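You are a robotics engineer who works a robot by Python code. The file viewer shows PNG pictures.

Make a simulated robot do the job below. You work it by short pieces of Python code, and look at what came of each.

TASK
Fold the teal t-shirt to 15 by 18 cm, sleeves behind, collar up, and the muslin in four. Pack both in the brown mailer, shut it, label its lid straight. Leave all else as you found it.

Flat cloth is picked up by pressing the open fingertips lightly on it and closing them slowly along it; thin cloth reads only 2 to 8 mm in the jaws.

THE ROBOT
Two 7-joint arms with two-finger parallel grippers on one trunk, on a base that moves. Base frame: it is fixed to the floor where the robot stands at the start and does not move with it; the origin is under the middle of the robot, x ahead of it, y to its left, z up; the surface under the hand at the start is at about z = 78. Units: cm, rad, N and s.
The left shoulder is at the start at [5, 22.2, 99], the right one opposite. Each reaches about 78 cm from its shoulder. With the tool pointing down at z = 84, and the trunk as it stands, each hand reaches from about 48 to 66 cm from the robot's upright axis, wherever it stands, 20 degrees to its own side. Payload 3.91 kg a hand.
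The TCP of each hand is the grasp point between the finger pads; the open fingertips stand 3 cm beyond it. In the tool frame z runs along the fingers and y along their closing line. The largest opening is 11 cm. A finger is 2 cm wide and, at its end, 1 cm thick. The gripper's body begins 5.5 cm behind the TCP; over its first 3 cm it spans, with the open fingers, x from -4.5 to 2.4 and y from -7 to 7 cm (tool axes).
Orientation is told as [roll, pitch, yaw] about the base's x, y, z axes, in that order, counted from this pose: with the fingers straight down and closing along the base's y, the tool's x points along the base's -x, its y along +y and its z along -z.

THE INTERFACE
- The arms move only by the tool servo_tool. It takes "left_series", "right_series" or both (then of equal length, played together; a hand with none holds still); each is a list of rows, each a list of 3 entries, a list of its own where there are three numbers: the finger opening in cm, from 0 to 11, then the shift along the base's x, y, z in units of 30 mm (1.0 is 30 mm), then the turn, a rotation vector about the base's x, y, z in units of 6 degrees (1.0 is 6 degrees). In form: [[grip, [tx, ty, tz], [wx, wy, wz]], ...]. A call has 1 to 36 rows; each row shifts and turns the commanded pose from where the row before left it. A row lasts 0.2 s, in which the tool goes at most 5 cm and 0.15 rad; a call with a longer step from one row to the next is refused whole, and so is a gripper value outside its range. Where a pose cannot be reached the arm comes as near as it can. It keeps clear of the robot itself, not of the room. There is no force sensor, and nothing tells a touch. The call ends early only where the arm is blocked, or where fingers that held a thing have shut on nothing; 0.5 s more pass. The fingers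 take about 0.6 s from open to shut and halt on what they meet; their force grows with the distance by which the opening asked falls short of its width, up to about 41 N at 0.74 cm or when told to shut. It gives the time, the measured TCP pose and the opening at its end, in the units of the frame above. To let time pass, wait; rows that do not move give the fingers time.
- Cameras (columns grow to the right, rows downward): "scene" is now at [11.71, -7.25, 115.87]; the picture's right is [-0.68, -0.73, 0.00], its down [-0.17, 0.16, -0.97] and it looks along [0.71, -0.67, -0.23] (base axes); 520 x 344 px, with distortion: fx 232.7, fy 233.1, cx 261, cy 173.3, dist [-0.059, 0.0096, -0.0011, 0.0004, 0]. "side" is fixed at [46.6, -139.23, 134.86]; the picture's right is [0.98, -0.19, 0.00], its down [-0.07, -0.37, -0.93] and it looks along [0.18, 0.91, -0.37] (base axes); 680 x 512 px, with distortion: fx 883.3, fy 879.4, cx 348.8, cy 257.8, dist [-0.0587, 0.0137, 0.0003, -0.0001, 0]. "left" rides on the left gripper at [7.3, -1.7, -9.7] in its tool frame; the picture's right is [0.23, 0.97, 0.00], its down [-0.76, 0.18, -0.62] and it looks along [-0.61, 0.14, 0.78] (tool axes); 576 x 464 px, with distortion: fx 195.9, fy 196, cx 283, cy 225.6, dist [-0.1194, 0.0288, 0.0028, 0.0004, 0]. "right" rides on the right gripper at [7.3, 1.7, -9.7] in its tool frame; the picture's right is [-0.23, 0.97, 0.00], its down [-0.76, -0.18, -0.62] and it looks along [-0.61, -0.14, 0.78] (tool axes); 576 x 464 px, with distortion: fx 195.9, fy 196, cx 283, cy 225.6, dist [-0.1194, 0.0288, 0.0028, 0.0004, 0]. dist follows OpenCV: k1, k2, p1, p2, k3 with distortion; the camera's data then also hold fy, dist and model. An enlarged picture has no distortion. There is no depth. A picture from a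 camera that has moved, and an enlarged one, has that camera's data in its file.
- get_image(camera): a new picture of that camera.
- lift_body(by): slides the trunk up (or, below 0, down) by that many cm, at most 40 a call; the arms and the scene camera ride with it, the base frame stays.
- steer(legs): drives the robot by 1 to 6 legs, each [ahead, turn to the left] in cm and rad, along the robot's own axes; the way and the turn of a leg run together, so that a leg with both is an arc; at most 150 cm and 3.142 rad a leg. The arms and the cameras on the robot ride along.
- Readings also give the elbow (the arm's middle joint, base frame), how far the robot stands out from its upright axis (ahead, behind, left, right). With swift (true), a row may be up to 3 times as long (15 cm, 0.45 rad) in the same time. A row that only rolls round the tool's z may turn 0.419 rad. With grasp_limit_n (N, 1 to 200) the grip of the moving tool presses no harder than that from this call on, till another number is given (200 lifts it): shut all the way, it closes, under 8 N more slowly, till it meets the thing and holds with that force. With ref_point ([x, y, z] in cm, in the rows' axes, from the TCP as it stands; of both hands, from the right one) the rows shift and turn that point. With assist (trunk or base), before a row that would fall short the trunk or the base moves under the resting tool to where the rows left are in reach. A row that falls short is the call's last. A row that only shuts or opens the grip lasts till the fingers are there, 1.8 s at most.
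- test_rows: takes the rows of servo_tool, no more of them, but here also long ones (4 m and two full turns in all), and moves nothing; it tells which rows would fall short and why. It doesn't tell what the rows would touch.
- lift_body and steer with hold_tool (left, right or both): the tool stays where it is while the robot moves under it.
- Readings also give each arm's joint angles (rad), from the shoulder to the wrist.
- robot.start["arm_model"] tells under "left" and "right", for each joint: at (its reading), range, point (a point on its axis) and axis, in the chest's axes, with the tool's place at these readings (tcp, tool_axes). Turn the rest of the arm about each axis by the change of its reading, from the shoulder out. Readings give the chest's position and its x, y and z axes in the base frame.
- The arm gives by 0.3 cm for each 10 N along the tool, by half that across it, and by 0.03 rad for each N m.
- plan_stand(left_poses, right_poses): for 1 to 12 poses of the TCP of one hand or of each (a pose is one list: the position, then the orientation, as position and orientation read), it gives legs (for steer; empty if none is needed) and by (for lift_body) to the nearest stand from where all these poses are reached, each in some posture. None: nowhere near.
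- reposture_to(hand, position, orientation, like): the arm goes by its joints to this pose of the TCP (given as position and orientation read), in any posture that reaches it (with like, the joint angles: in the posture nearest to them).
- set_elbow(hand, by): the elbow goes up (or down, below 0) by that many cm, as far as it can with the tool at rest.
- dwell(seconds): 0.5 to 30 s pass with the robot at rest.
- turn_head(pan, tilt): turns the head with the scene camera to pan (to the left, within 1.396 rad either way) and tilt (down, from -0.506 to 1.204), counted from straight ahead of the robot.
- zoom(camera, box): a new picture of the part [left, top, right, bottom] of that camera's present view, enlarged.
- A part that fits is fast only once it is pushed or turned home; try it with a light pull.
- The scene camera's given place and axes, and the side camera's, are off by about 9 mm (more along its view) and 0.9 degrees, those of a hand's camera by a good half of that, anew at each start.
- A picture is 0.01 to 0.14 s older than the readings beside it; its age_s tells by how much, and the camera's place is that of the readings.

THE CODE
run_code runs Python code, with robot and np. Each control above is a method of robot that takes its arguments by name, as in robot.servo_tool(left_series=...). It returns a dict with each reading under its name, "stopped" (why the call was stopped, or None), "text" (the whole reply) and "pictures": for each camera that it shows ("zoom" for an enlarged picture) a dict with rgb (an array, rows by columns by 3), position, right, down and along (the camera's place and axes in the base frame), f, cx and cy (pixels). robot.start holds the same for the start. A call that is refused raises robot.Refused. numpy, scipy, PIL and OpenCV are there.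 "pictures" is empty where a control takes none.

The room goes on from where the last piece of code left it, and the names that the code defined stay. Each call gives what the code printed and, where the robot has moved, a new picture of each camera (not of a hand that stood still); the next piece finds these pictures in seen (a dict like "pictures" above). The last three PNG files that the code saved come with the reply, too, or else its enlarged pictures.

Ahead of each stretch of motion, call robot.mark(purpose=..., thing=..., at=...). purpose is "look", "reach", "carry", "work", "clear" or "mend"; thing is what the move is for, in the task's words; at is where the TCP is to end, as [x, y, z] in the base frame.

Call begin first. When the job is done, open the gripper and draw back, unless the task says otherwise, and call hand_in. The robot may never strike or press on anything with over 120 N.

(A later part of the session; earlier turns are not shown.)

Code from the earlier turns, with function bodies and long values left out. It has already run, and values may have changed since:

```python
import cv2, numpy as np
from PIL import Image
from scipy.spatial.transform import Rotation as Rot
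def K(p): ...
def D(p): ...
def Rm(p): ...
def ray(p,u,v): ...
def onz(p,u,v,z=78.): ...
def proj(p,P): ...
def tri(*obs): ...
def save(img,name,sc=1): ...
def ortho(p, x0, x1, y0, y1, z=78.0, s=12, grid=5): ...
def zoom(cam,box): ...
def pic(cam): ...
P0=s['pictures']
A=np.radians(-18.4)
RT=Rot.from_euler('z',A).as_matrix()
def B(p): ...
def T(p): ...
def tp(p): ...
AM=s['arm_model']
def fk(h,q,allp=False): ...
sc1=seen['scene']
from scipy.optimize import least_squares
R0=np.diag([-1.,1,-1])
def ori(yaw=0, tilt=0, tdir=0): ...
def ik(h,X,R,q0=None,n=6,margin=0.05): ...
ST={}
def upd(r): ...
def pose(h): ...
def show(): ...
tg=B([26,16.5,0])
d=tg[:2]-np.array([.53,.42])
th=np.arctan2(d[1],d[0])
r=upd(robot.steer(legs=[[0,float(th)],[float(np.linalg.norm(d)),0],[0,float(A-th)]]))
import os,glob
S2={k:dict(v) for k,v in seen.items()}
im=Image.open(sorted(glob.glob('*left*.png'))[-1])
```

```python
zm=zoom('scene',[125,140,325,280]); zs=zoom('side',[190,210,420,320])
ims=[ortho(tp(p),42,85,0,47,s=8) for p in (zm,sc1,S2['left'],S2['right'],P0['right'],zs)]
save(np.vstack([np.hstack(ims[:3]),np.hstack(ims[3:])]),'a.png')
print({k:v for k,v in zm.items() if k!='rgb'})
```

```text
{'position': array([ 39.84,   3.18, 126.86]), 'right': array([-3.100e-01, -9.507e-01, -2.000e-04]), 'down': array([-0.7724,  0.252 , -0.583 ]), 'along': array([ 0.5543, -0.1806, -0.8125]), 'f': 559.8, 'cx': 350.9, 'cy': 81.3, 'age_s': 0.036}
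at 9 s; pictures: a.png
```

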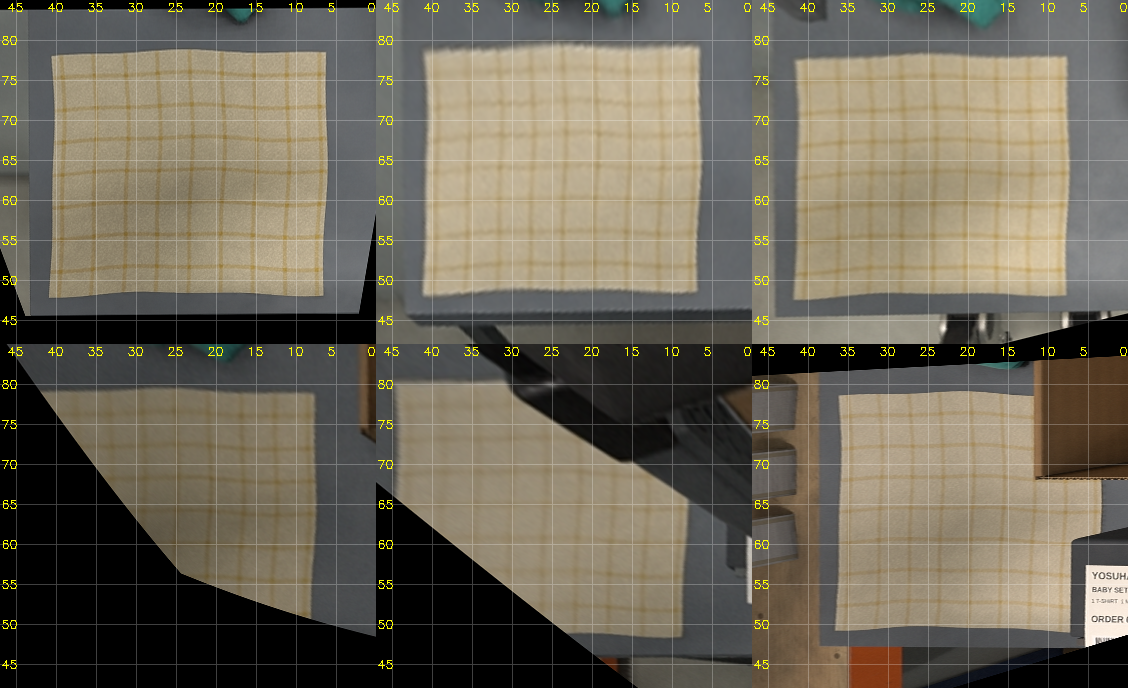

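```python
SS=12; X0,X1,Y0,Y1=42,85,0,47
def yel(im): 
    f=im.astype(np.float32); return cv2.GaussianBlur((f[...,0]-f[...,2])/(f.sum(2)+30),(0,0),1.5)
def w2p(u,v): return np.array([(Y1-v)*SS-.5,(X1-u)*SS-.5])
def p2w(c,r): return np.array([X1-(r+.5)/SS,Y1-(c+.5)/SS])
ref=yel(ortho(tp(zm),X0,X1,Y0,Y1,s=SS,grid=0))
rc=np.float32([w2p(*c) for c in[(47.8,40.8),(48,6.6),(78.5,6.3),(78,40.6)]])
views=[('scene',zm,None),('scene',sc1,[(48,41),(48.5,6.9),(79,6.5),(78.8,41)]),('left',S2['left'],[(47.6,41.7),(48,7.7),(78,7.7),(77.7,41.5)]),
('right',S2['right'],[(48.3,43),(48.3,8),(79,7.6),(79.2,43)]),('right',P0['right'],[(48.3,44),(48.3,8.8),(79.3,7.6),(80.3,44.4)]),('side',zs,[(49.2,36.6),(49,3.6),(78.8,3),(78.8,36)]),
('left',P0['left'],[(47.6,41.7),(48,7.7),(78,7.7),(77.7,41.5)]),('scene',P0['scene'],[(48,41),(48.5,6.9),(79,6.5),(78.8,41)])]
gp=[(u,v) for u in np.arange(51.3,77,4.05) for v in np.arange(11.2,37,4.03)]
OBS=[]
for vi,(cam,p,c) in enumerate(views):
    o=ortho(tp(p),X0,X1,Y0,Y1,s=SS,grid=0)
    H=np.eye(3) if c is None else cv2.getPerspectiveTransform(rc,np.float32([w2p(*x) for x in c]))
    w=cv2.warpPerspective(yel(o),H,o.shape[1::-1],flags=cv2.WARP_INVERSE_MAP|cv2.INTER_LINEAR)
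    n=0
    for gi,g in enumerate(gp):
        c0,r0=np.round(w2p(*g)).astype(int); h=26;m=18
        res=cv2.matchTemplate(w[r0-h-m:r0+h+m+1,c0-h-m:c0+h+m+1],ref[r0-h:r0+h+1,c0-h:c0+h+1],cv2.TM_CCOEFF_NORMED)
        _,mx,_,(x,y)=cv2.minMaxLoc(res)
        if mx<.72 or x in(0,2*m) or y in(0,2*m): continue
        dx=.5*(res[y,x-1]-res[y,x+1])/(res[y,x-1]-2*mx+res[y,x+1]); dy=.5*(res[y-1,x]-res[y+1,x])/(res[y-1,x]-2*mx+res[y+1,x])
        q=H@np.array([c0+x+dx-m,r0+y+dy-m,1]); W=p2w(*(q[:2]/q[2]))
        OBS.append((vi,gi,proj(tp(p),[W[0],W[1],78])[0])); n+=1
    print(vi,cam,n)
CN=['scene','left','right','side']
CAL={c:np.zeros(6) for c in CN}
def cal(p,cam,d=None):
    d=CAL[cam] if d is None else d
    q=tp(p); R=Rm(q); q['position']=q['position']+R.T@d[:3]
    R2=cv2.Rodrigues(np.array(d[3:],float))[0].T@R
    q['right'],q['down'],q['along']=R2; return q
SIG={'scene':[.5,.5,.7,.009,.009,.009],'side':[.5,.5,.7,.009,.009,.009],'left':[.3,.3,.4,.005,.005,.005],'right':[.3,.3,.4,.005,.005,.005]}
EXTRA=[]  # (cam, picture, table point, pixel, sigma_px)
def resid(x):
    d={c:x[6*i:6*i+6] for i,c in enumerate(CN)}; zt=x[24]; G=np.c_[x[25:].reshape(-1,2),np.full(len(gp),zt)]; out=[]
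    for vi,(cam,p,_) in enumerate(views):
        ob=[o for o in OBS if o[0]==vi]
        if ob: out.append(((proj(cal(p,cam,d[cam]),G[[o[1] for o in ob]])-np.array([o[2] for o in ob]))/p['f']/.004).ravel())
    for cam,p,P,uv,sg in EXTRA: out.append((proj(cal(p,cam,d[cam]),P)[0]-uv)/sg)
    for c in CN: out.append(d[c]/np.array(SIG[c]))
    out.append([(zt-ZP[0])/ZP[1]])
    return np.concatenate(out)
ZP=(78.1,.5)
def bundle():
    global sol
    x0=np.r_[np.zeros(24),78,np.array(gp).ravel()]
    sol=least_squares(resid,x0,loss='soft_l1',x_scale='jac')
    sd_=np.sqrt(np.diag(np.linalg.inv(sol.jac.T@sol.jac)))
    for i,c in enumerate(CN): CAL[c]=sol.x[6*i:6*i+6]; print(c,CAL[c].round(4),sd_[6*i:6*i+6].round(3))
    print('z',sol.x[24],sd_[24],'rms',np.sqrt(np.mean(sol.fun**2)),'pt',sol.x[25:27],sd_[25:27])
bundle()
z=zoom('left',[130,160,260,270]); save(z['rgb'],'a.png',1.3); zl1=z
z=zoom('left',[320,180,450,290]); save(z['rgb'],'b.png',1.3); zl2=z
z=zoom('scene',[240,0,400,60]); save(z['rgb'],'c.png',2); zs1=z
```

```text
0 scene 49
1 scene 49
2 left 49
3 right 25
4 right 29
5 side 40
6 left 26
7 scene 21
scene [-0.2142  0.1394 -0.0326 -0.002  -0.005   0.0065] [0.307 0.267 0.156 0.003 0.003 0.002]
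left [-0.2048  0.0746 -0.9167 -0.0022 -0.0104  0.0029] [0.269 0.233 0.186 0.003 0.005 0.002]
right [ 0.202  -0.55    0.3323  0.0009 -0.0036 -0.0081] [0.174 0.279 0.236 0.002 0.003 0.003]
side [-0.0172 -0.1618  0.1016  0.0108 -0.0025 -0.001 ] [0.467 0.517 0.666 0.004 0.003 0.007]
z 78.24146929467804 0.22420446160153823 rms 0.21474924275688004 pt [50.9777501  11.80478979] [0.18808466 0.26308936]
at 9 s; pictures: a.png, b.png, c.png
```

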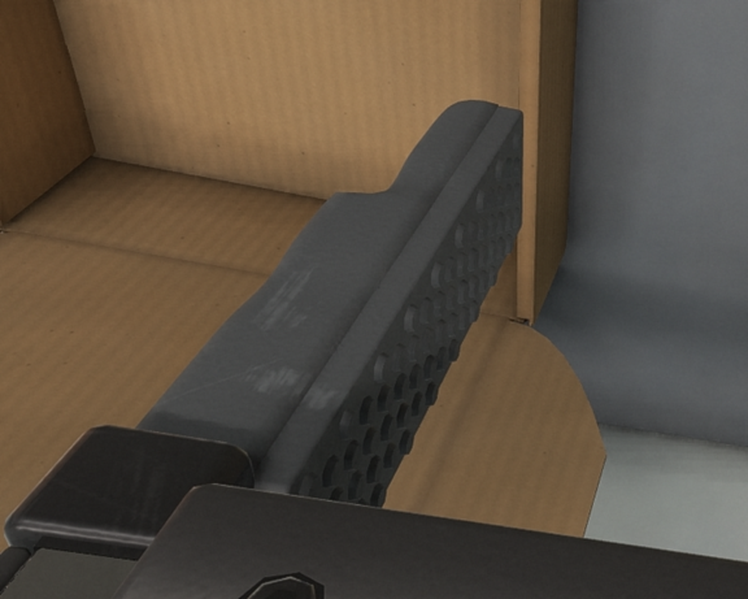

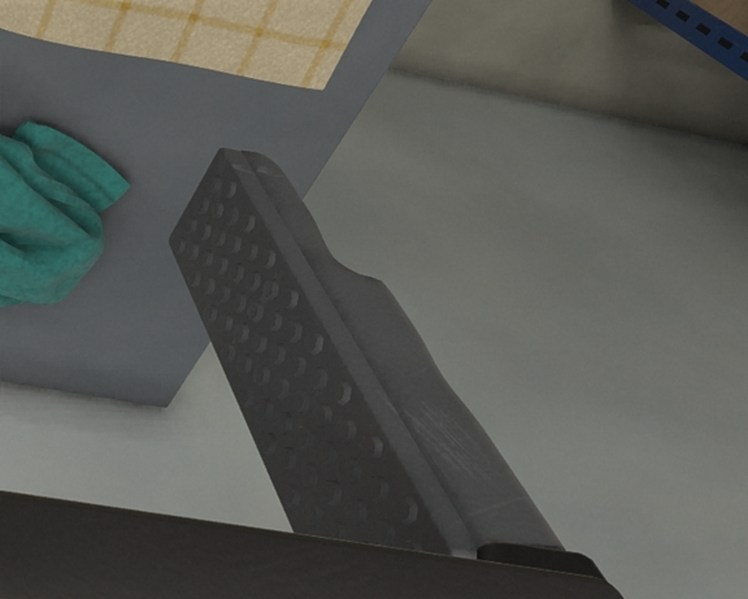

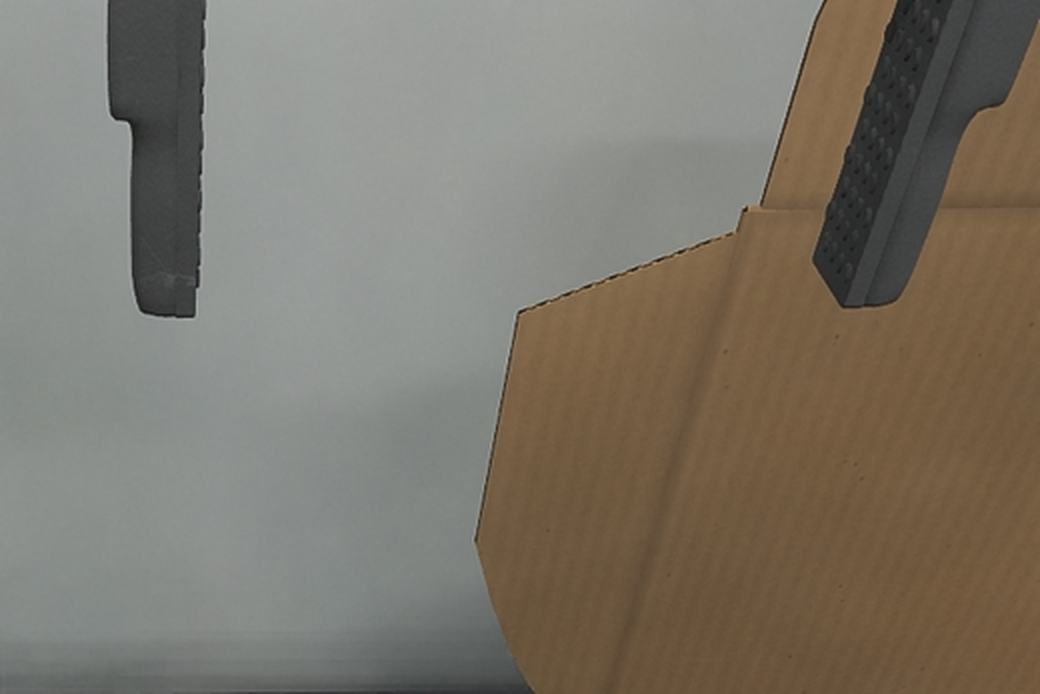

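```python
def tpnt(h,p): X,R=pose(h); return X+R@np.array(p,float)
for cam,p,h,pt,uv,k in [('left',zl1,'left',(1,-5.5,3),(521,112),1.3),('left',zl1,'left',(-1,-5.5,3),(521,226),1.3),('left',zl2,'left',(1,5.5,3),(222,148),1.3),('left',zl2,'left',(-1,5.5,3),(169,242),1.3),
  ('scene',zs1,'left',(1,5.5,3),(195,317),2),('scene',zs1,'left',(1,-5.5,3),(845,307),2),('scene',zs1,'left',(-1,-5.5,3),(813,261),2)]:
    P=tpnt(h,pt); print(cam,proj(cal(p,cam),P)[0].round(1),np.array(uv)/k, p['f']); EXTRA.append((cam,p,P,np.array(uv)/k,p['f']*.005))
zr1=zoom('right',[130,180,260,290]); save(zr1['rgb'],'a.png',1.3)
zr2=zoom('right',[320,160,450,270]); save(zr2['rgb'],'b.png',1.3)
zs2=zoom('side',[170,30,330,160]); save(zs2['rgb'],'c.png',1.3)
```

```text
left [401.4  71.6] [400.76923077  86.15384615] 754.9
left [400.1 162.7] [400.76923077 173.84615385] 754.9
left [153.9  99.5] [170.76923077 113.84615385] 749.0
left [113.6 174. ] [130.         186.15384615] 749.0
scene [105.2 164.5] [ 97.5 158.5] 722.2
scene [420.7 161.9] [422.5 153.5] 722.2
scene [404.9 136.5] [406.5 130.5] 722.2
at 9 s; pictures: a.png, b.png, c.png
```

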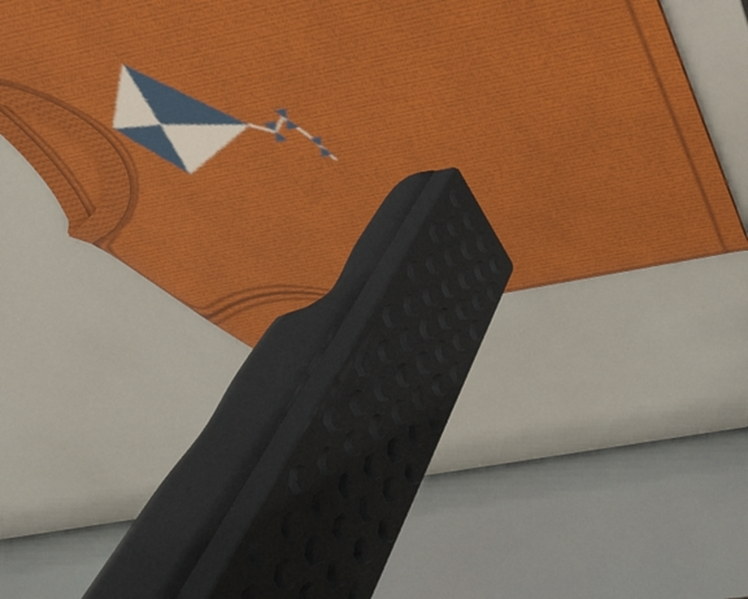

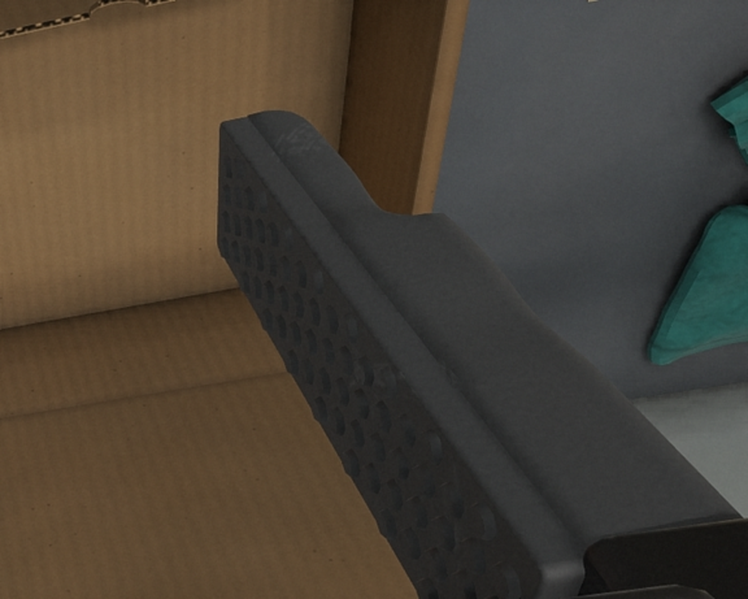

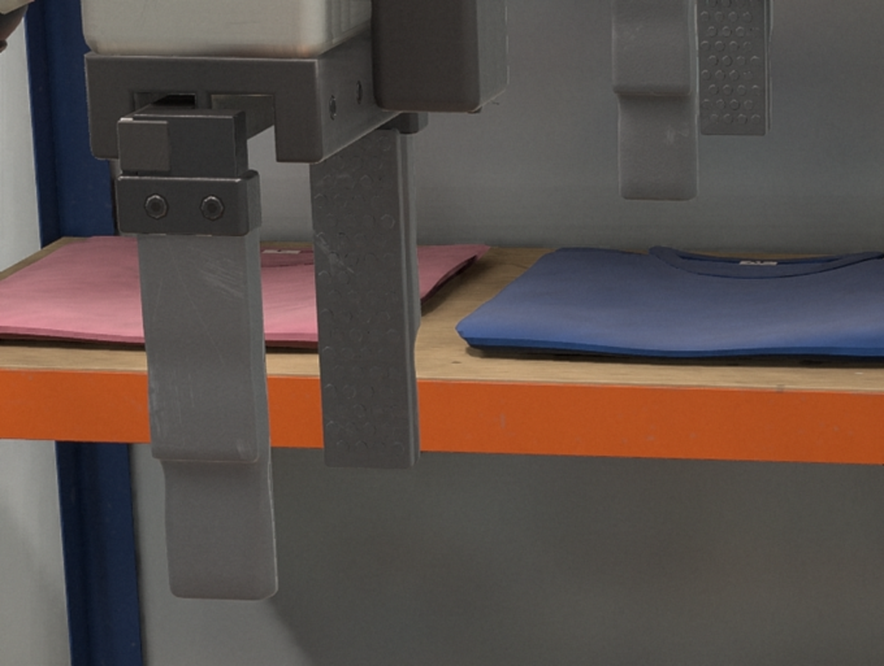

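```python
for cam,p,h,pt,uv,k in [('right',zr1,'right',(1,-5.5,3),(456,167),1.3),('right',zr1,'right',(-1,-5.5,3),(513,268),1.3),('right',zr2,'right',(1,5.5,3),(220,122),1.3),('right',zr2,'right',(-1,5.5,3),(218,251),1.3),
  ('side',zs2,'right',(1,5.5,3),(324,465),1.3),('side',zs2,'right',(-1,5.5,3),(412,468),1.3),('side',zs2,'left',(1,5.5,3),(701,134),1.3),('side',zs2,'left',(-1,5.5,3),(766,136),1.3)]:
    P=tpnt(h,pt); print(cam,proj(cal(p,cam),P)[0].round(1),np.array(uv)/k, p['f']); EXTRA.append((cam,p,P,np.array(uv)/k,p['f']*(.005 if cam!='side' else .002)))
bundle()
for cam,p,P,uv,sg in EXTRA: print(cam,((proj(cal(p,cam),P)[0]-uv)/sg).round(1))
ZT=78.1
def Z(cam,box): return cal(zoom(cam,box),cam)
def G(cam): return cal(pic(cam),cam)
zm2=Z('scene',[110,85,350,290])
save(ortho(zm2,42,108,-8,47,z=78.2,s=14),'a.png')
```

```text
right [354.9 121.2] [350.76923077 128.46153846] 756.9
right [399.4 200.3] [394.61538462 206.15384615] 756.9
right [155.1  90.2] [169.23076923  93.84615385] 747.0
right [154.  187.2] [167.69230769 193.07692308] 747.0
side [259.2 365.3] [249.23076923 357.69230769] 3432.9
side [326.3 367.1] [316.92307692 360.        ] 3432.9
side [541.  109.4] [539.23076923 103.07692308] 3432.9
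side [592.4 110.4] [589.23076923 104.61538462] 3432.9
scene [-0.0234  0.1547  0.1304 -0.0059 -0.0061  0.0044] [0.116 0.12  0.077 0.002 0.002 0.001]
left [-0.431  -0.2228 -0.5652 -0.0018 -0.0071  0.0025] [0.083 0.06  0.095 0.002 0.003 0.001]
right [ 0.0956 -0.6933  0.7446  0.0017 -0.0016 -0.0101] [0.046 0.044 0.08  0.001 0.002 0.002]
side [ 0.4416 -0.1767  0.0992  0.0082 -0.0058  0.0015] [0.461 0.381 0.536 0.003 0.003 0.005]
z 77.86994102394287 0.08124905811705171 rms 0.25819237462820294 pt [50.96385427 11.66585611] [0.09472042 0.11292533]
left [ 1.  -0.9]
left [0.5 0.3]
left [-0.6 -0.4]
left [-1.   0.4]
scene [ 1.2 -0.3]
scene [-0.6  0.5]
scene [-0.5 -0.2]
right [-0.2 -0.5]
right [0.4 0.4]
right [0.1 0. ]
right [-0.3  0.1]
side [0.6 0.1]
side [ 0.5 -0. ]
side [-0.2 -0.3]
side [ 0.  -0.4]
at 9 s; pictures: a.png
```

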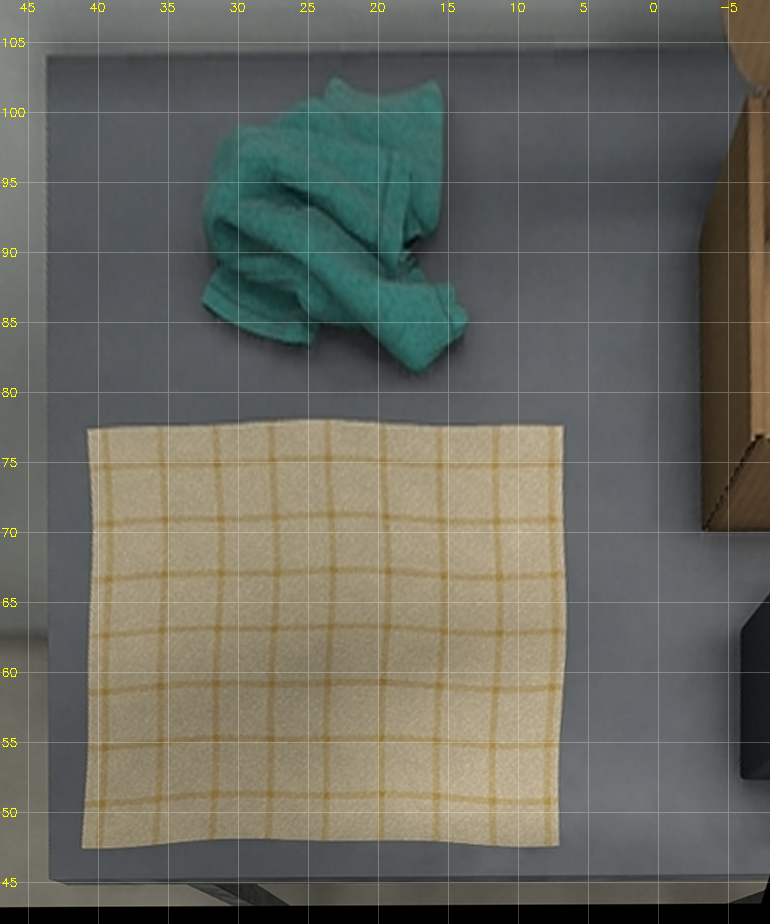

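```python
from scipy.interpolate import PchipInterpolator
from scipy.spatial.transform import Slerp
CMD={}; GR={'left':11.,'right':11.}
def sync(hs=('left','right')):
    for h in hs: CMD[h]=pose(h)
sync()
def mkrows(h,wps,start=None,ease=True):
    # wps: list of (n_rows, X or None, R or None, grip or None)
    X,R=start or CMD[h]; g=GR[h]; ts=[0];Xs=[X];Rs=[R];gs=[g]
    for n,x,r,gg in wps:
        ts.append(ts[-1]+n); Xs.append(Xs[-1] if x is None else np.array(x,float)); Rs.append(Rs[-1] if r is None else r); gs.append(gs[-1] if gg is None else gg)
    t=np.arange(ts[-1]+1)
    P=PchipInterpolator(ts,np.array(Xs))(t) if (ease and len(ts)>2) else np.array([np.interp(t,ts,np.array(Xs)[:,i]) for i in range(3)]).T
    Q=Slerp(ts,Rot.from_matrix(np.array(Rs)))(t); Gs=np.interp(t,ts,gs); rows=[]
    for i in range(1,len(t)):
        rows.append([round(float(Gs[i]),3),(B(P[i]-P[i-1])/3).round(5).tolist(),(B((Q[i]*Q[i-1].inv()).as_rotvec())/np.radians(6)).round(5).tolist()])
    return rows,(P[-1],Q[-1].as_matrix()),float(Gs[-1])
def go(L=None,R=None,test=False,quiet=False,**kw):
    a={};e={}
    for h,w in(('left',L),('right',R)):
        if w: rows,end,g=mkrows(h,w); a[h+'_series']=rows; e[h]=(end,g)
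    n=max(len(v) for v in a.values())
    for k,v in a.items():
        while len(v)<n: v.append([v[-1][0],[0,0,0],[0,0,0]])
    if test:
        print('rows',n,'max step',max(3*np.linalg.norm(r_[1]) for v in a.values() for r_ in v).round(2),max(np.radians(6)*np.linalg.norm(r_[2]) for v in a.values() for r_ in v).round(3))
        r=robot.test_rows(**a); print(r['text']); return r
    r=upd(robot.servo_tool(**a,**kw))
    for h,(end,g) in e.items():
        GR[h]=g; CMD[h]=end
        X,Rr=pose(h); err=X-end[0]; ang=np.linalg.norm(Rot.from_matrix(Rr@end[1].T).as_rotvec())
        if not quiet: print(h,'err',err.round(2),'ang',round(ang,3))
        if r['stopped'] or np.linalg.norm(err)>1.0: CMD[h]=(X,Rr); print('  resync',h)
    if r['stopped']: print(r['text'])
    if not quiet: show()
    return r
def rpy(R): return Rot.from_matrix(RT@R@R0.T).as_euler('xyz').tolist()
def chestT():
    return T(ST['chest position']), RT.T@np.array(ST['chest axes']).T
def ikT(h,X,R,q0=None,n=6):
    c,Rc=chestT(); return ik(h,Rc.T@(np.array(X,float)-c),Rc.T@R,q0,n)
def mark(p,t,at): robot.mark(purpose=p,thing=t,at=B(at).round(1).tolist())
for h,X,R,q0 in(('left',[48.8,39,90],ori(-90),[-.1,1.0,-.3,1.9,-1.2,-1.6,-1.3]),('right',[48.8,9,90],ori(90),ST['right_joint angles']),('left',[77,39,82],ori(-90),[.8,.8,-.5,1,-1.,-1.4,-1.3])):
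    c,q=ikT(h,X,R,q0,1); print(h,c,q.round(2),fk(h,q,True)[2][3].round(0))
r=go(R=[(8,[53,0,102],ori(55),5),(5,[48.8,9,87],ori(90),3)],test=True)
```

```text
left 7.014901167802347 [-0.26 -0.35  0.05  2.46 -0.47 -1.96 -1.98] [ -0.  12. -28.]
right 6.643555253390089 [-1.1   2.52  0.84  2.46  1.42 -0.83  0.23] [ 28. -38.  10.]
left 0.00727720550749382 [ 0.68 -0.21  0.34  1.24 -0.38 -1.83 -1.83] [ 25.  17. -22.]
rows 13 max step 4.5 0.122
right hand would fall short: row 11, 12, 13 (row 11: joint 1, 2 at its end (1 is at the shoulder); short by 2.4 cm and 0.07 rad; another posture of the arm reaches the last pose; with assist the robot looks for a place from which the rows are in reach)
at 9 s; pictures: scene, side
```

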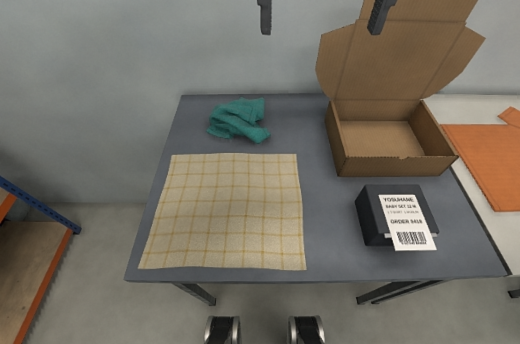

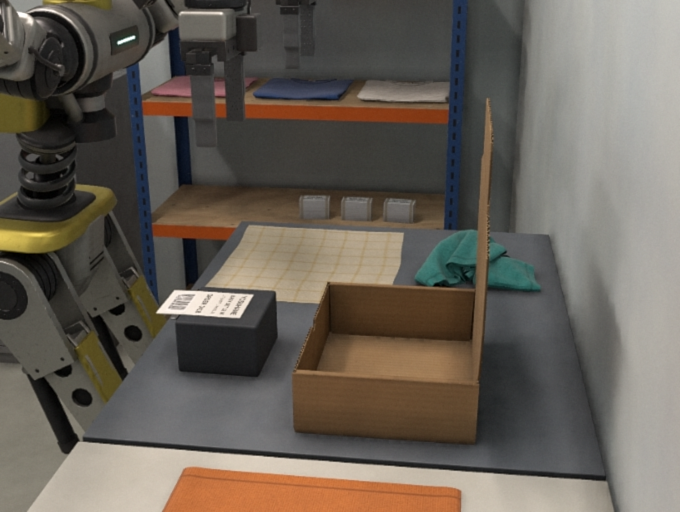

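```python
from scipy.optimize import brentq
import warnings; warnings.filterwarnings('ignore')
def wrap(a): return (a+np.pi)%(2*np.pi)-np.pi
def aik(h,X,R,psis=np.radians(np.arange(-30,181,5))):
    # chest frame; swivel 0 = elbow down, 90 = elbow out, 180 = up
    sg=1 if h=='left' else -1
    S=np.array([5,22.22*sg,0]); W=X-19*R[:,2]; w=W-S; d=np.linalg.norm(w)
    e0=np.array([2,0,-29.76]); f0=np.array([-2,0,-28.8])
    wl=lambda q: e0+Rot.from_rotvec([0,-q,0]).apply(f0)
    if d>np.linalg.norm(wl(.14)) or d<np.linalg.norm(wl(2.51)): return []
    q4=brentq(lambda q: np.linalg.norm(wl(q))-d,.14,2.51)
    a=wl(q4)/d; b=e0-a*(e0@a); b/=np.linalg.norm(b); Ml=np.c_[a,b,np.cross(a,b)]
    n=w/d; out=np.array([0,sg,0.]); out=out-n*(out@n); out/=np.linalg.norm(out); dn=sg*np.cross(out,n)
    res=[]; rg=np.array(AM[h]['range'])
    for ps in psis:
        bb=np.cos(ps)*dn+np.sin(ps)*out; Rs=np.c_[n,bb,np.cross(n,bb)]@Ml.T
        y,x,z=Rot.from_matrix(Rs).as_euler('YXZ'); q1,q2,q3=-y,sg*x,sg*z
        Rw=(Rs@Rot.from_rotvec([0,-q4,0]).as_matrix()).T@R@R0.T
        z1,y1,z2=Rot.from_matrix(Rw).as_euler('ZYZ')
        for br,(q5,q6,q7) in enumerate([(sg*z1,-y1,sg*z2),(wrap(sg*z1+np.pi),y1,wrap(sg*z2+np.pi))]):
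            q=np.array([q1,q2,q3,q4,q5,q6,q7]); m=np.minimum(q-rg[:,0],rg[:,1]-q)
            res.append((np.degrees(ps),br,q,m.min(),S+Rs@e0))
    return res
def aikT(h,X,R,**k):
    c,Rc=chestT(); return aik(h,Rc.T@(np.array(X,float)-c),Rc.T@R,**k)
def rng(h,X,R):
    rs=aikT(h,X,R); o=[]
    for br in(0,1):
        ok=[round(r[0]) for r in rs if r[1]==br and r[3]>.04]; o.append((min(ok),max(ok),len(ok)) if ok else None)
    return o
r_=aikT('left',[60,39,81],ori(-90))[40]; print(r_, fk('left',r_[2])[0]+T(ST['chest position']))
r_=aikT('right',[60,9,81],ori(90))[40]; print(r_, fk('right',r_[2])[0]+T(ST['chest position']))
for h,v,yw in(('left',39,-90),('left',39,90),('left',20,-90),('left',5,-90),('right',9,90),('right',9,-90),('right',25,90),('right',-10,90)):
    for u,z in((48.8,81),(48.8,90),(62,97),(77,81)):
        print(h,u,v,z,yw,rng(h,[u,v,z],ori(yw)))
```

```text
(np.float64(70.0), 0, array([ 0.571666  ,  0.92320219, -0.96830952,  2.01020514,  0.97194494,
       -1.56388603, -0.66756786]), np.float64(0.4432439710078284), array([ 16.37756327,  44.96061353, -15.59080339])) [60.12708044 38.77684171 80.99706968]
(np.float64(70.0), 0, array([ 0.75425708,  0.44715559, -1.21722451,  1.87449716,  0.86187643,
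       -1.71210144, -0.3242532 ]), np.float64(0.29502855843548415), array([ 24.43474841, -33.39649042, -19.6731852 ])) [59.9402266   8.77800149 80.99135054]
left 48.8 39 81 -90 [(30, 115, 18), (30, 100, 15)]
left 48.8 39 90 -90 [None, None]
left 62 39 97 -90 [(65, 120, 12), (65, 120, 12)]
left 77 39 81 -90 [(-30, 135, 34), (-30, 135, 27)]
left 48.8 39 81 90 [(30, 100, 15), (30, 115, 18)]
left 48.8 39 90 90 [None, None]
left 62 39 97 90 [(65, 120, 12), (65, 120, 12)]
left 77 39 81 90 [(-30, 135, 34), (-30, 135, 27)]
left 48.8 20 81 -90 [(65, 165, 21), (65, 165, 15)]
left 48.8 20 90 -90 [(75, 180, 22), (75, 180, 22)]
left 62 20 97 -90 [(65, 155, 19), (130, 155, 6)]
left 77 20 81 -90 [(-5, 145, 31), (30, 145, 24)]
left 48.8 5 81 -90 [(60, 155, 20), (95, 155, 13)]
left 48.8 5 90 -90 [(70, 150, 17), (70, 150, 17)]
left 62 5 97 -90 [(60, 155, 20), (135, 155, 5)]
left 77 5 81 -90 [None, None]
right 48.8 9 81 90 [(60, 160, 21), (60, 160, 15)]
right 48.8 9 90 90 [(75, 175, 21), (80, 175, 20)]
right 62 9 97 90 [(65, 150, 18), (125, 150, 6)]
right 77 9 81 90 [(-10, 145, 32), (30, 145, 24)]
right 48.8 9 81 -90 [(60, 160, 15), (60, 160, 21)]
right 48.8 9 90 -90 [(80, 175, 20), (75, 175, 21)]
right 62 9 97 -90 [(125, 150, 6), (65, 150, 18)]
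right 77 9 81 -90 [(-10, 145, 32), (30, 145, 24)]
right 48.8 25 81 90 [(60, 160, 21), (95, 160, 14)]
right 48.8 25 90 90 [(75, 155, 17), (75, 155, 17)]
right 62 25 97 90 [(60, 160, 21), (140, 160, 5)]
right 77 25 81 90 [None, None]
right 48.8 -10 81 90 [(25, 110, 18), (25, 105, 17)]
right 48.8 -10 90 90 [None, None]
right 62 -10 97 90 [(65, 115, 11), (65, 115, 11)]
right 77 -10 81 90 [(-30, 135, 34), (-30, 135, 26)]
at 9 s; pictures: none, as the robot has not moved
```

```python
def bestq(h,X,R,psi=90,br=0):
    rs=[r for r in aikT(h,X,R) if r[1]==br and r[3]>.04]
    return min(rs,key=lambda r:abs(r[0]-psi))[2]
def repo(h,X,R,psi=90,br=0):
    q=bestq(h,X,R,psi,br); print('like',q.round(2))
    r=upd(robot.reposture_to(hand=h,position=B(X).tolist(),orientation=rpy(R),like=q.tolist())); sync([h]); return r
mark('reach','muslin',[48.8,39,88])
upd(robot.lift_body(by=5)); sync()
repo('left',[49.5,39,89],ori(-90),75)
mark('reach','muslin',[48.8,9,88])
repo('right',[49.5,9.2,89],ori(90),90)
show()
```

```text
like [ 0.35  1.14 -0.9   2.43  0.93 -1.57 -0.45]
like [ 0.96  0.52 -1.57  2.25  0.96 -1.67  0.14]
left [49.5  39.   89.02] z [-0.002 -0.    -1.   ] y [ 1.     0.002 -0.002] open 11.0 q [ 0.36  1.14 -0.91  2.42  0.92 -1.56 -0.45] elb [ 35.  64. 109.]
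right [49.49  9.21 89.  ] z [ 0.    -0.002 -1.   ] y [-1.    -0.001 -0.   ] open 11.0 q [ 0.97  0.52 -1.59  2.25  0.96 -1.66  0.15] elb [ 52. -19. 107.]
base [24.8 15.7] 0.4 chest [ 24.8  15.5 122. ] t 18.7 stopped None
at 19 s; pictures: scene, right, left, side
```

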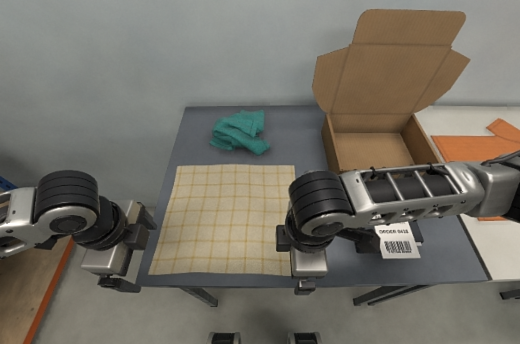

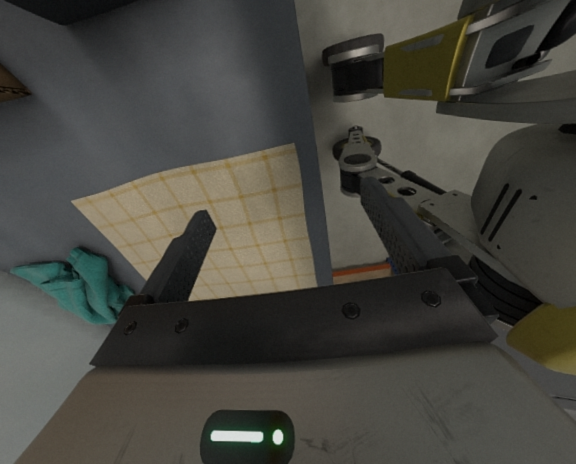

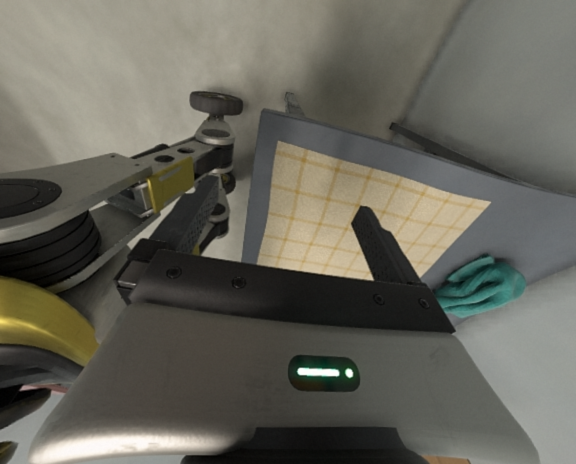

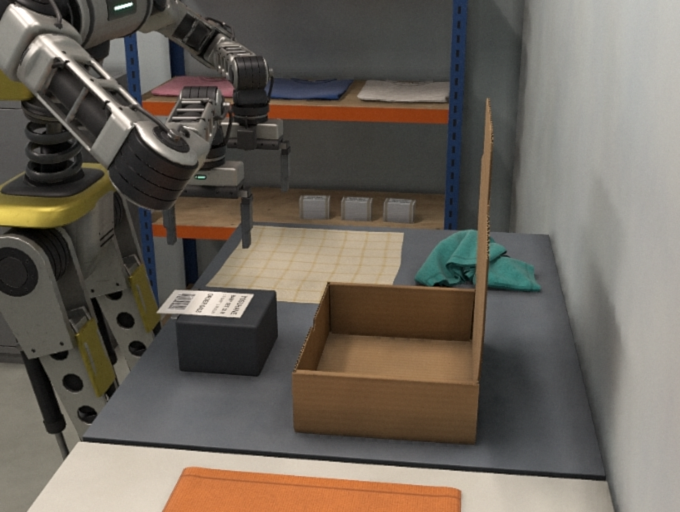

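```python
l=cal(seen['left'],'left'); r_=cal(seen['right'],'right')
print('L',onz(l,277,140,78).round(2),onz(l,490,202,78).round(2),'R',onz(r_,294,143,78).round(2),onz(r_,71,201,78).round(2))
mark('reach','muslin',[48.9,39.2,81])
go(L=[(4,[48.9,39.2,83],None,3.2),(3,[48.9,39.2,81.5],None,None)],R=[(4,[49.0,9.0,83],None,3.2),(3,[49.0,9.0,81.5],None,None)])
zl=Z('left',[220,140,360,260]); zr=Z('right',[220,140,360,260])
```

```text
L [47.74 41.22 78.  ] [77.7  40.96 78.  ] R [47.95  7.24 78.  ] [77.66  6.99 78.  ]
left err [ 0.05 -0.04  0.05] ang 0.002
right err [ 0.05 -0.01 -0.03] ang 0.001
left [48.95 39.16 81.55] z [-0.003  0.    -1.   ] y [ 1.    -0.    -0.003] open 3.2 q [ 0.24  1.07 -1.01  2.25  0.74 -1.4  -0.5 ] elb [ 34.  63. 107.]
right [49.05  8.99 81.47] z [ 0.    -0.002 -1.   ] y [-1. -0. -0.] open 3.17 q [ 0.85  0.52 -1.7   2.09  0.78 -1.5   0.08] elb [ 50. -20. 104.]
base [24.8 15.7] 0.4 chest [ 24.8  15.5 122. ] t 20.6 stopped None
at 21 s; pictures: scene, right, left, side, 035_zoom.png, 036_zoom.png
```

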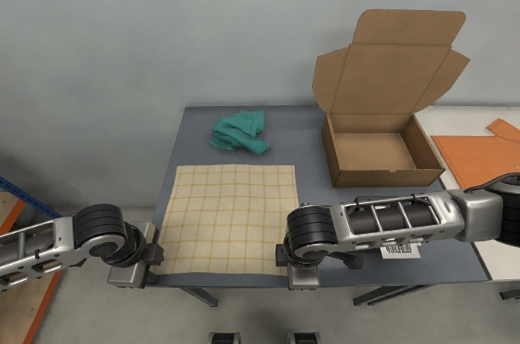

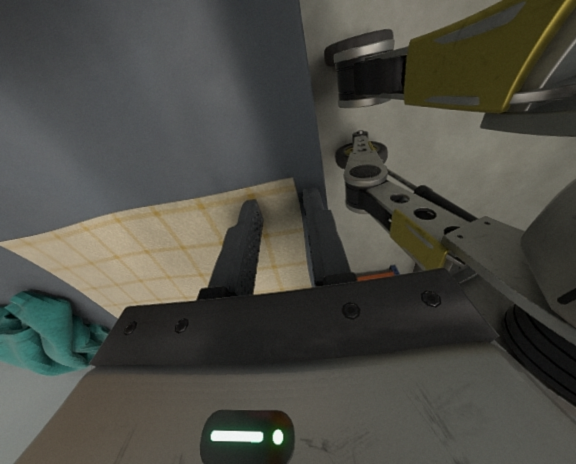

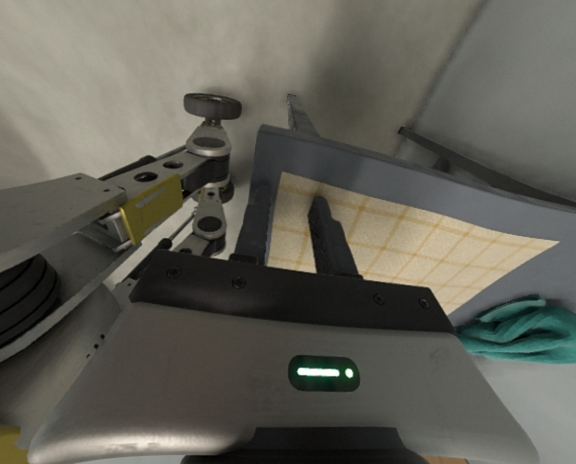

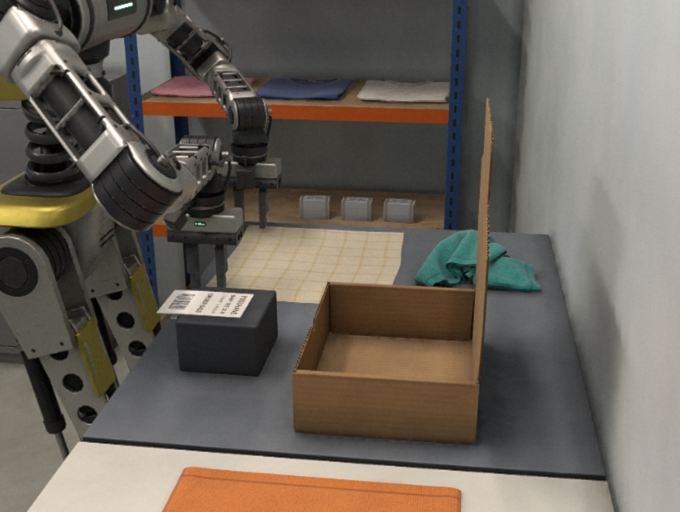

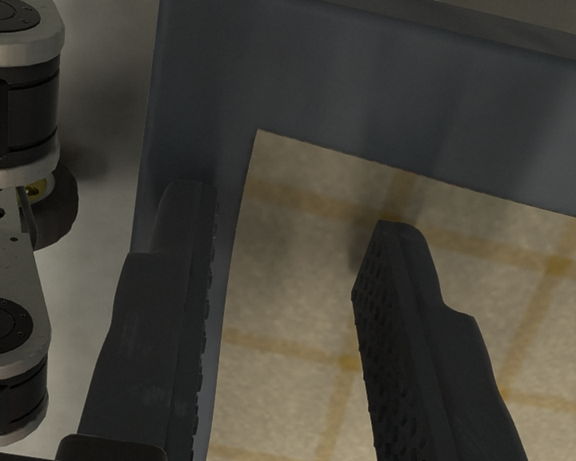

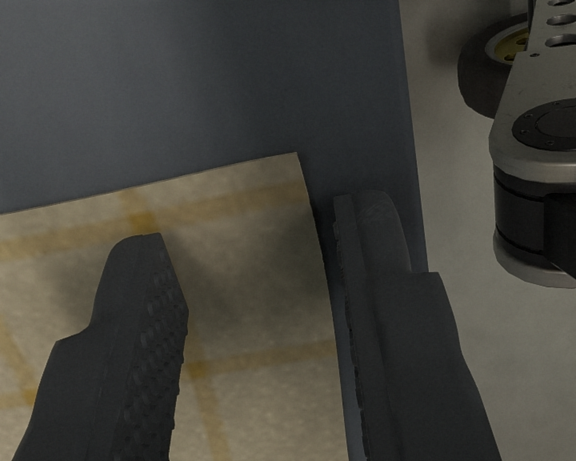

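```python
go(L=[(3,[49.15,39.2,80.85],None,None)],R=[(3,[49.25,9.0,80.85],None,None)])
```

```text
left err [ 0.01 -0.04  0.25] ang 0.006
right err [-0.06 -0.    0.26] ang 0.003
left [49.16 39.16 81.1 ] z [ 0.002  0.002 -1.   ] y [ 1.    -0.     0.002] open 3.17 q [ 0.24  1.06 -1.02  2.23  0.72 -1.39 -0.51] elb [ 34.  63. 107.]
right [49.19  9.   81.11] z [ 0.003 -0.002 -1.   ] y [-1.    -0.    -0.003] open 3.16 q [ 0.84  0.52 -1.7   2.08  0.78 -1.48  0.08] elb [ 50. -20. 104.]
base [24.8 15.7] 0.4 chest [ 24.7  15.5 122. ] t 21.6 stopped None
at 22 s; pictures: scene, right, left, side
```

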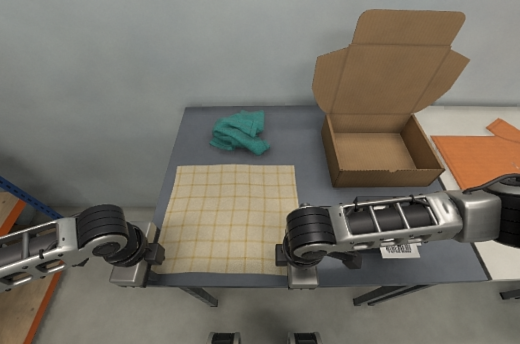

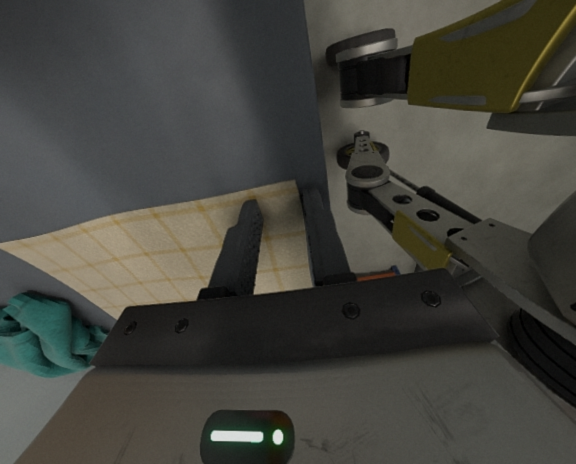

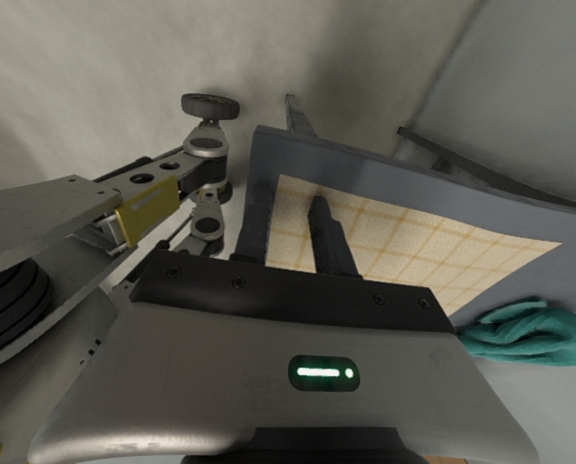

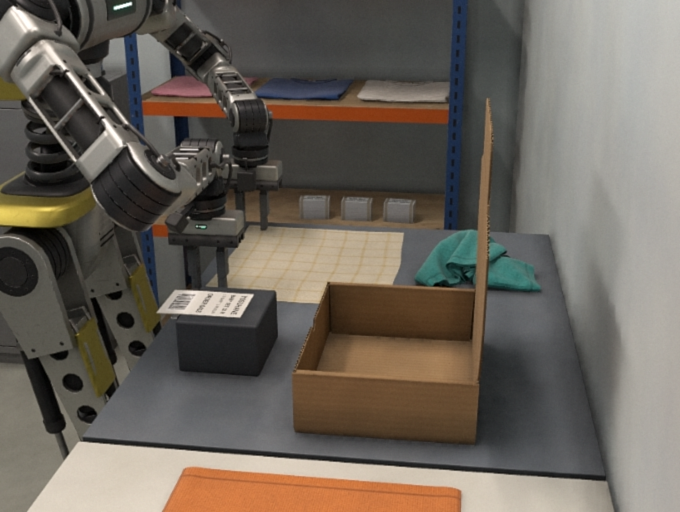

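```python
go(L=[(6,None,None,0)],R=[(6,None,None,0)])
zl=Z('left',[220,140,360,260]); zr=Z('right',[220,140,360,260])
```

```text
left err [ 0.1  -0.09  0.25] ang 0.013
right err [0.14 0.03 0.27] ang 0.005
left [49.25 39.11 81.1 ] z [ 0.009 -0.    -1.   ] y [ 1.    -0.003  0.009] open 0.68 q [ 0.24  1.06 -1.02  2.23  0.71 -1.39 -0.51] elb [ 34.  63. 107.]
right [49.39  9.03 81.12] z [ 0.003 -0.    -1.   ] y [-1.     0.002 -0.003] open 0.72 q [ 0.85  0.52 -1.7   2.08  0.78 -1.48  0.07] elb [ 50. -20. 104.]
base [24.8 15.7] 0.4 chest [ 24.7  15.5 122. ] t 28.8 stopped None
at 29 s; pictures: scene, right, left, side, 041_zoom.png, 042_zoom.png
```

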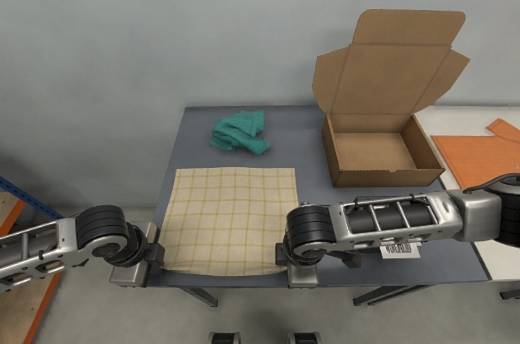

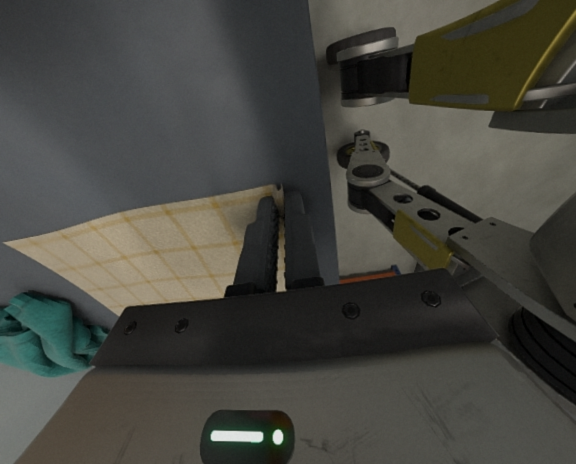

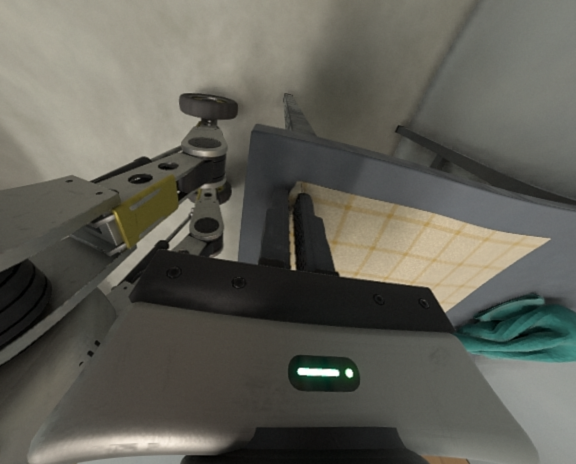

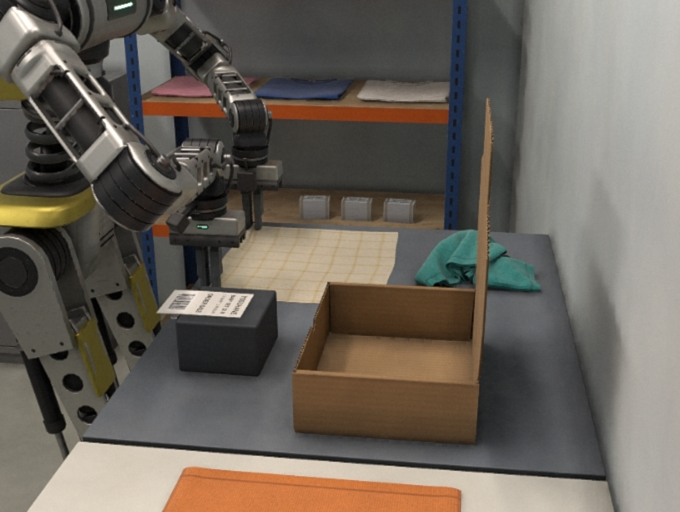

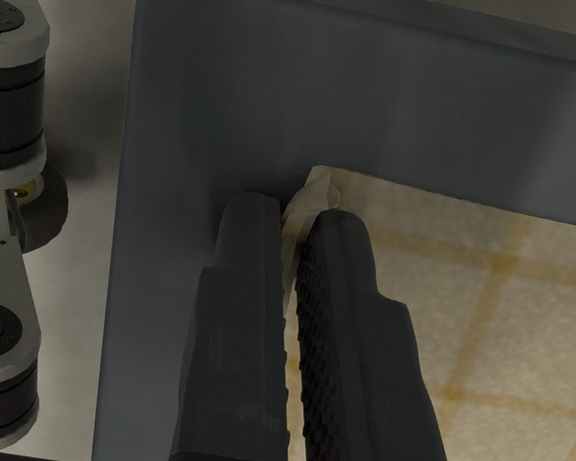

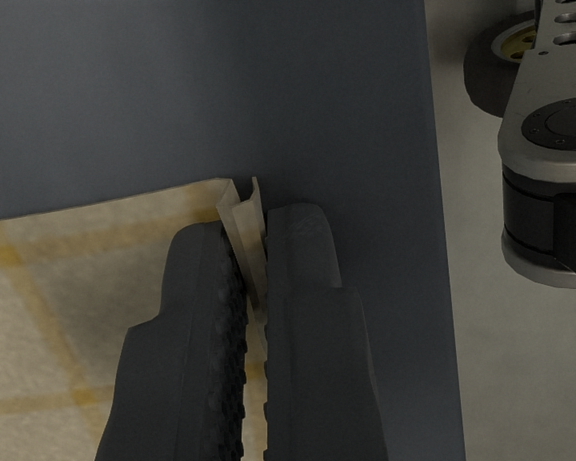

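```python
sc=cal(seen['scene'],'scene'); print(onz(sc,176,168,78).round(1),onz(sc,294,168,78).round(1))
mark('work','muslin',[74,39,82])
def arc(v0,v1,yaw):
    return [(3,[50.5,v0,84.5],None,None),(5,[56,v0,89.5],None,None),(4,[62,(v0+v1)/2,90.3],ori(yaw,6,180),None),(5,[69.5,v1,86.5],ori(yaw,12,180),None),(4,[73.6,v1,82.3],ori(yaw,15,180),None)]
L=arc(39.2,39.0,-90); R=arc(9.0,8.8,90)
r=go(L=L,R=R,test=True)
if 'short' not in r['text']:
    go(L=L,R=R); zl=Z('left',[180,110,400,290]); zr=Z('right',[180,110,400,290]); z=Z('side',[230,190,430,330])
```

```text
[76.7 41.  78. ] [76.7  6.7 78. ]
rows 21 max step 1.82 0.026
every row is in reach
left err [-0.03 -0.02  0.01] ang 0.007
right err [-0.03 -0.03  0.04] ang 0.004
left [73.57 38.98 82.31] z [-0.252 -0.001 -0.968] y [ 0.968 -0.003 -0.252] open 0.65 q [ 0.9   0.44 -0.99  1.02  1.05 -1.68 -1.15] elb [ 52.  49. 106.]
right [73.57  8.77 82.34] z [-0.261  0.003 -0.965] y [-0.965 -0.001  0.261] open 0.7 q [ 1.1   0.13 -1.42  0.83  1.34 -1.52 -0.87] elb [ 57.  -8. 109.]
base [24.8 15.7] 0.4 chest [ 24.8  15.5 121.8] t 33.5 stopped None
at 34 s; pictures: scene, right, left, side, 046_zoom.png, 047_zoom.png, 048_zoom.png
```

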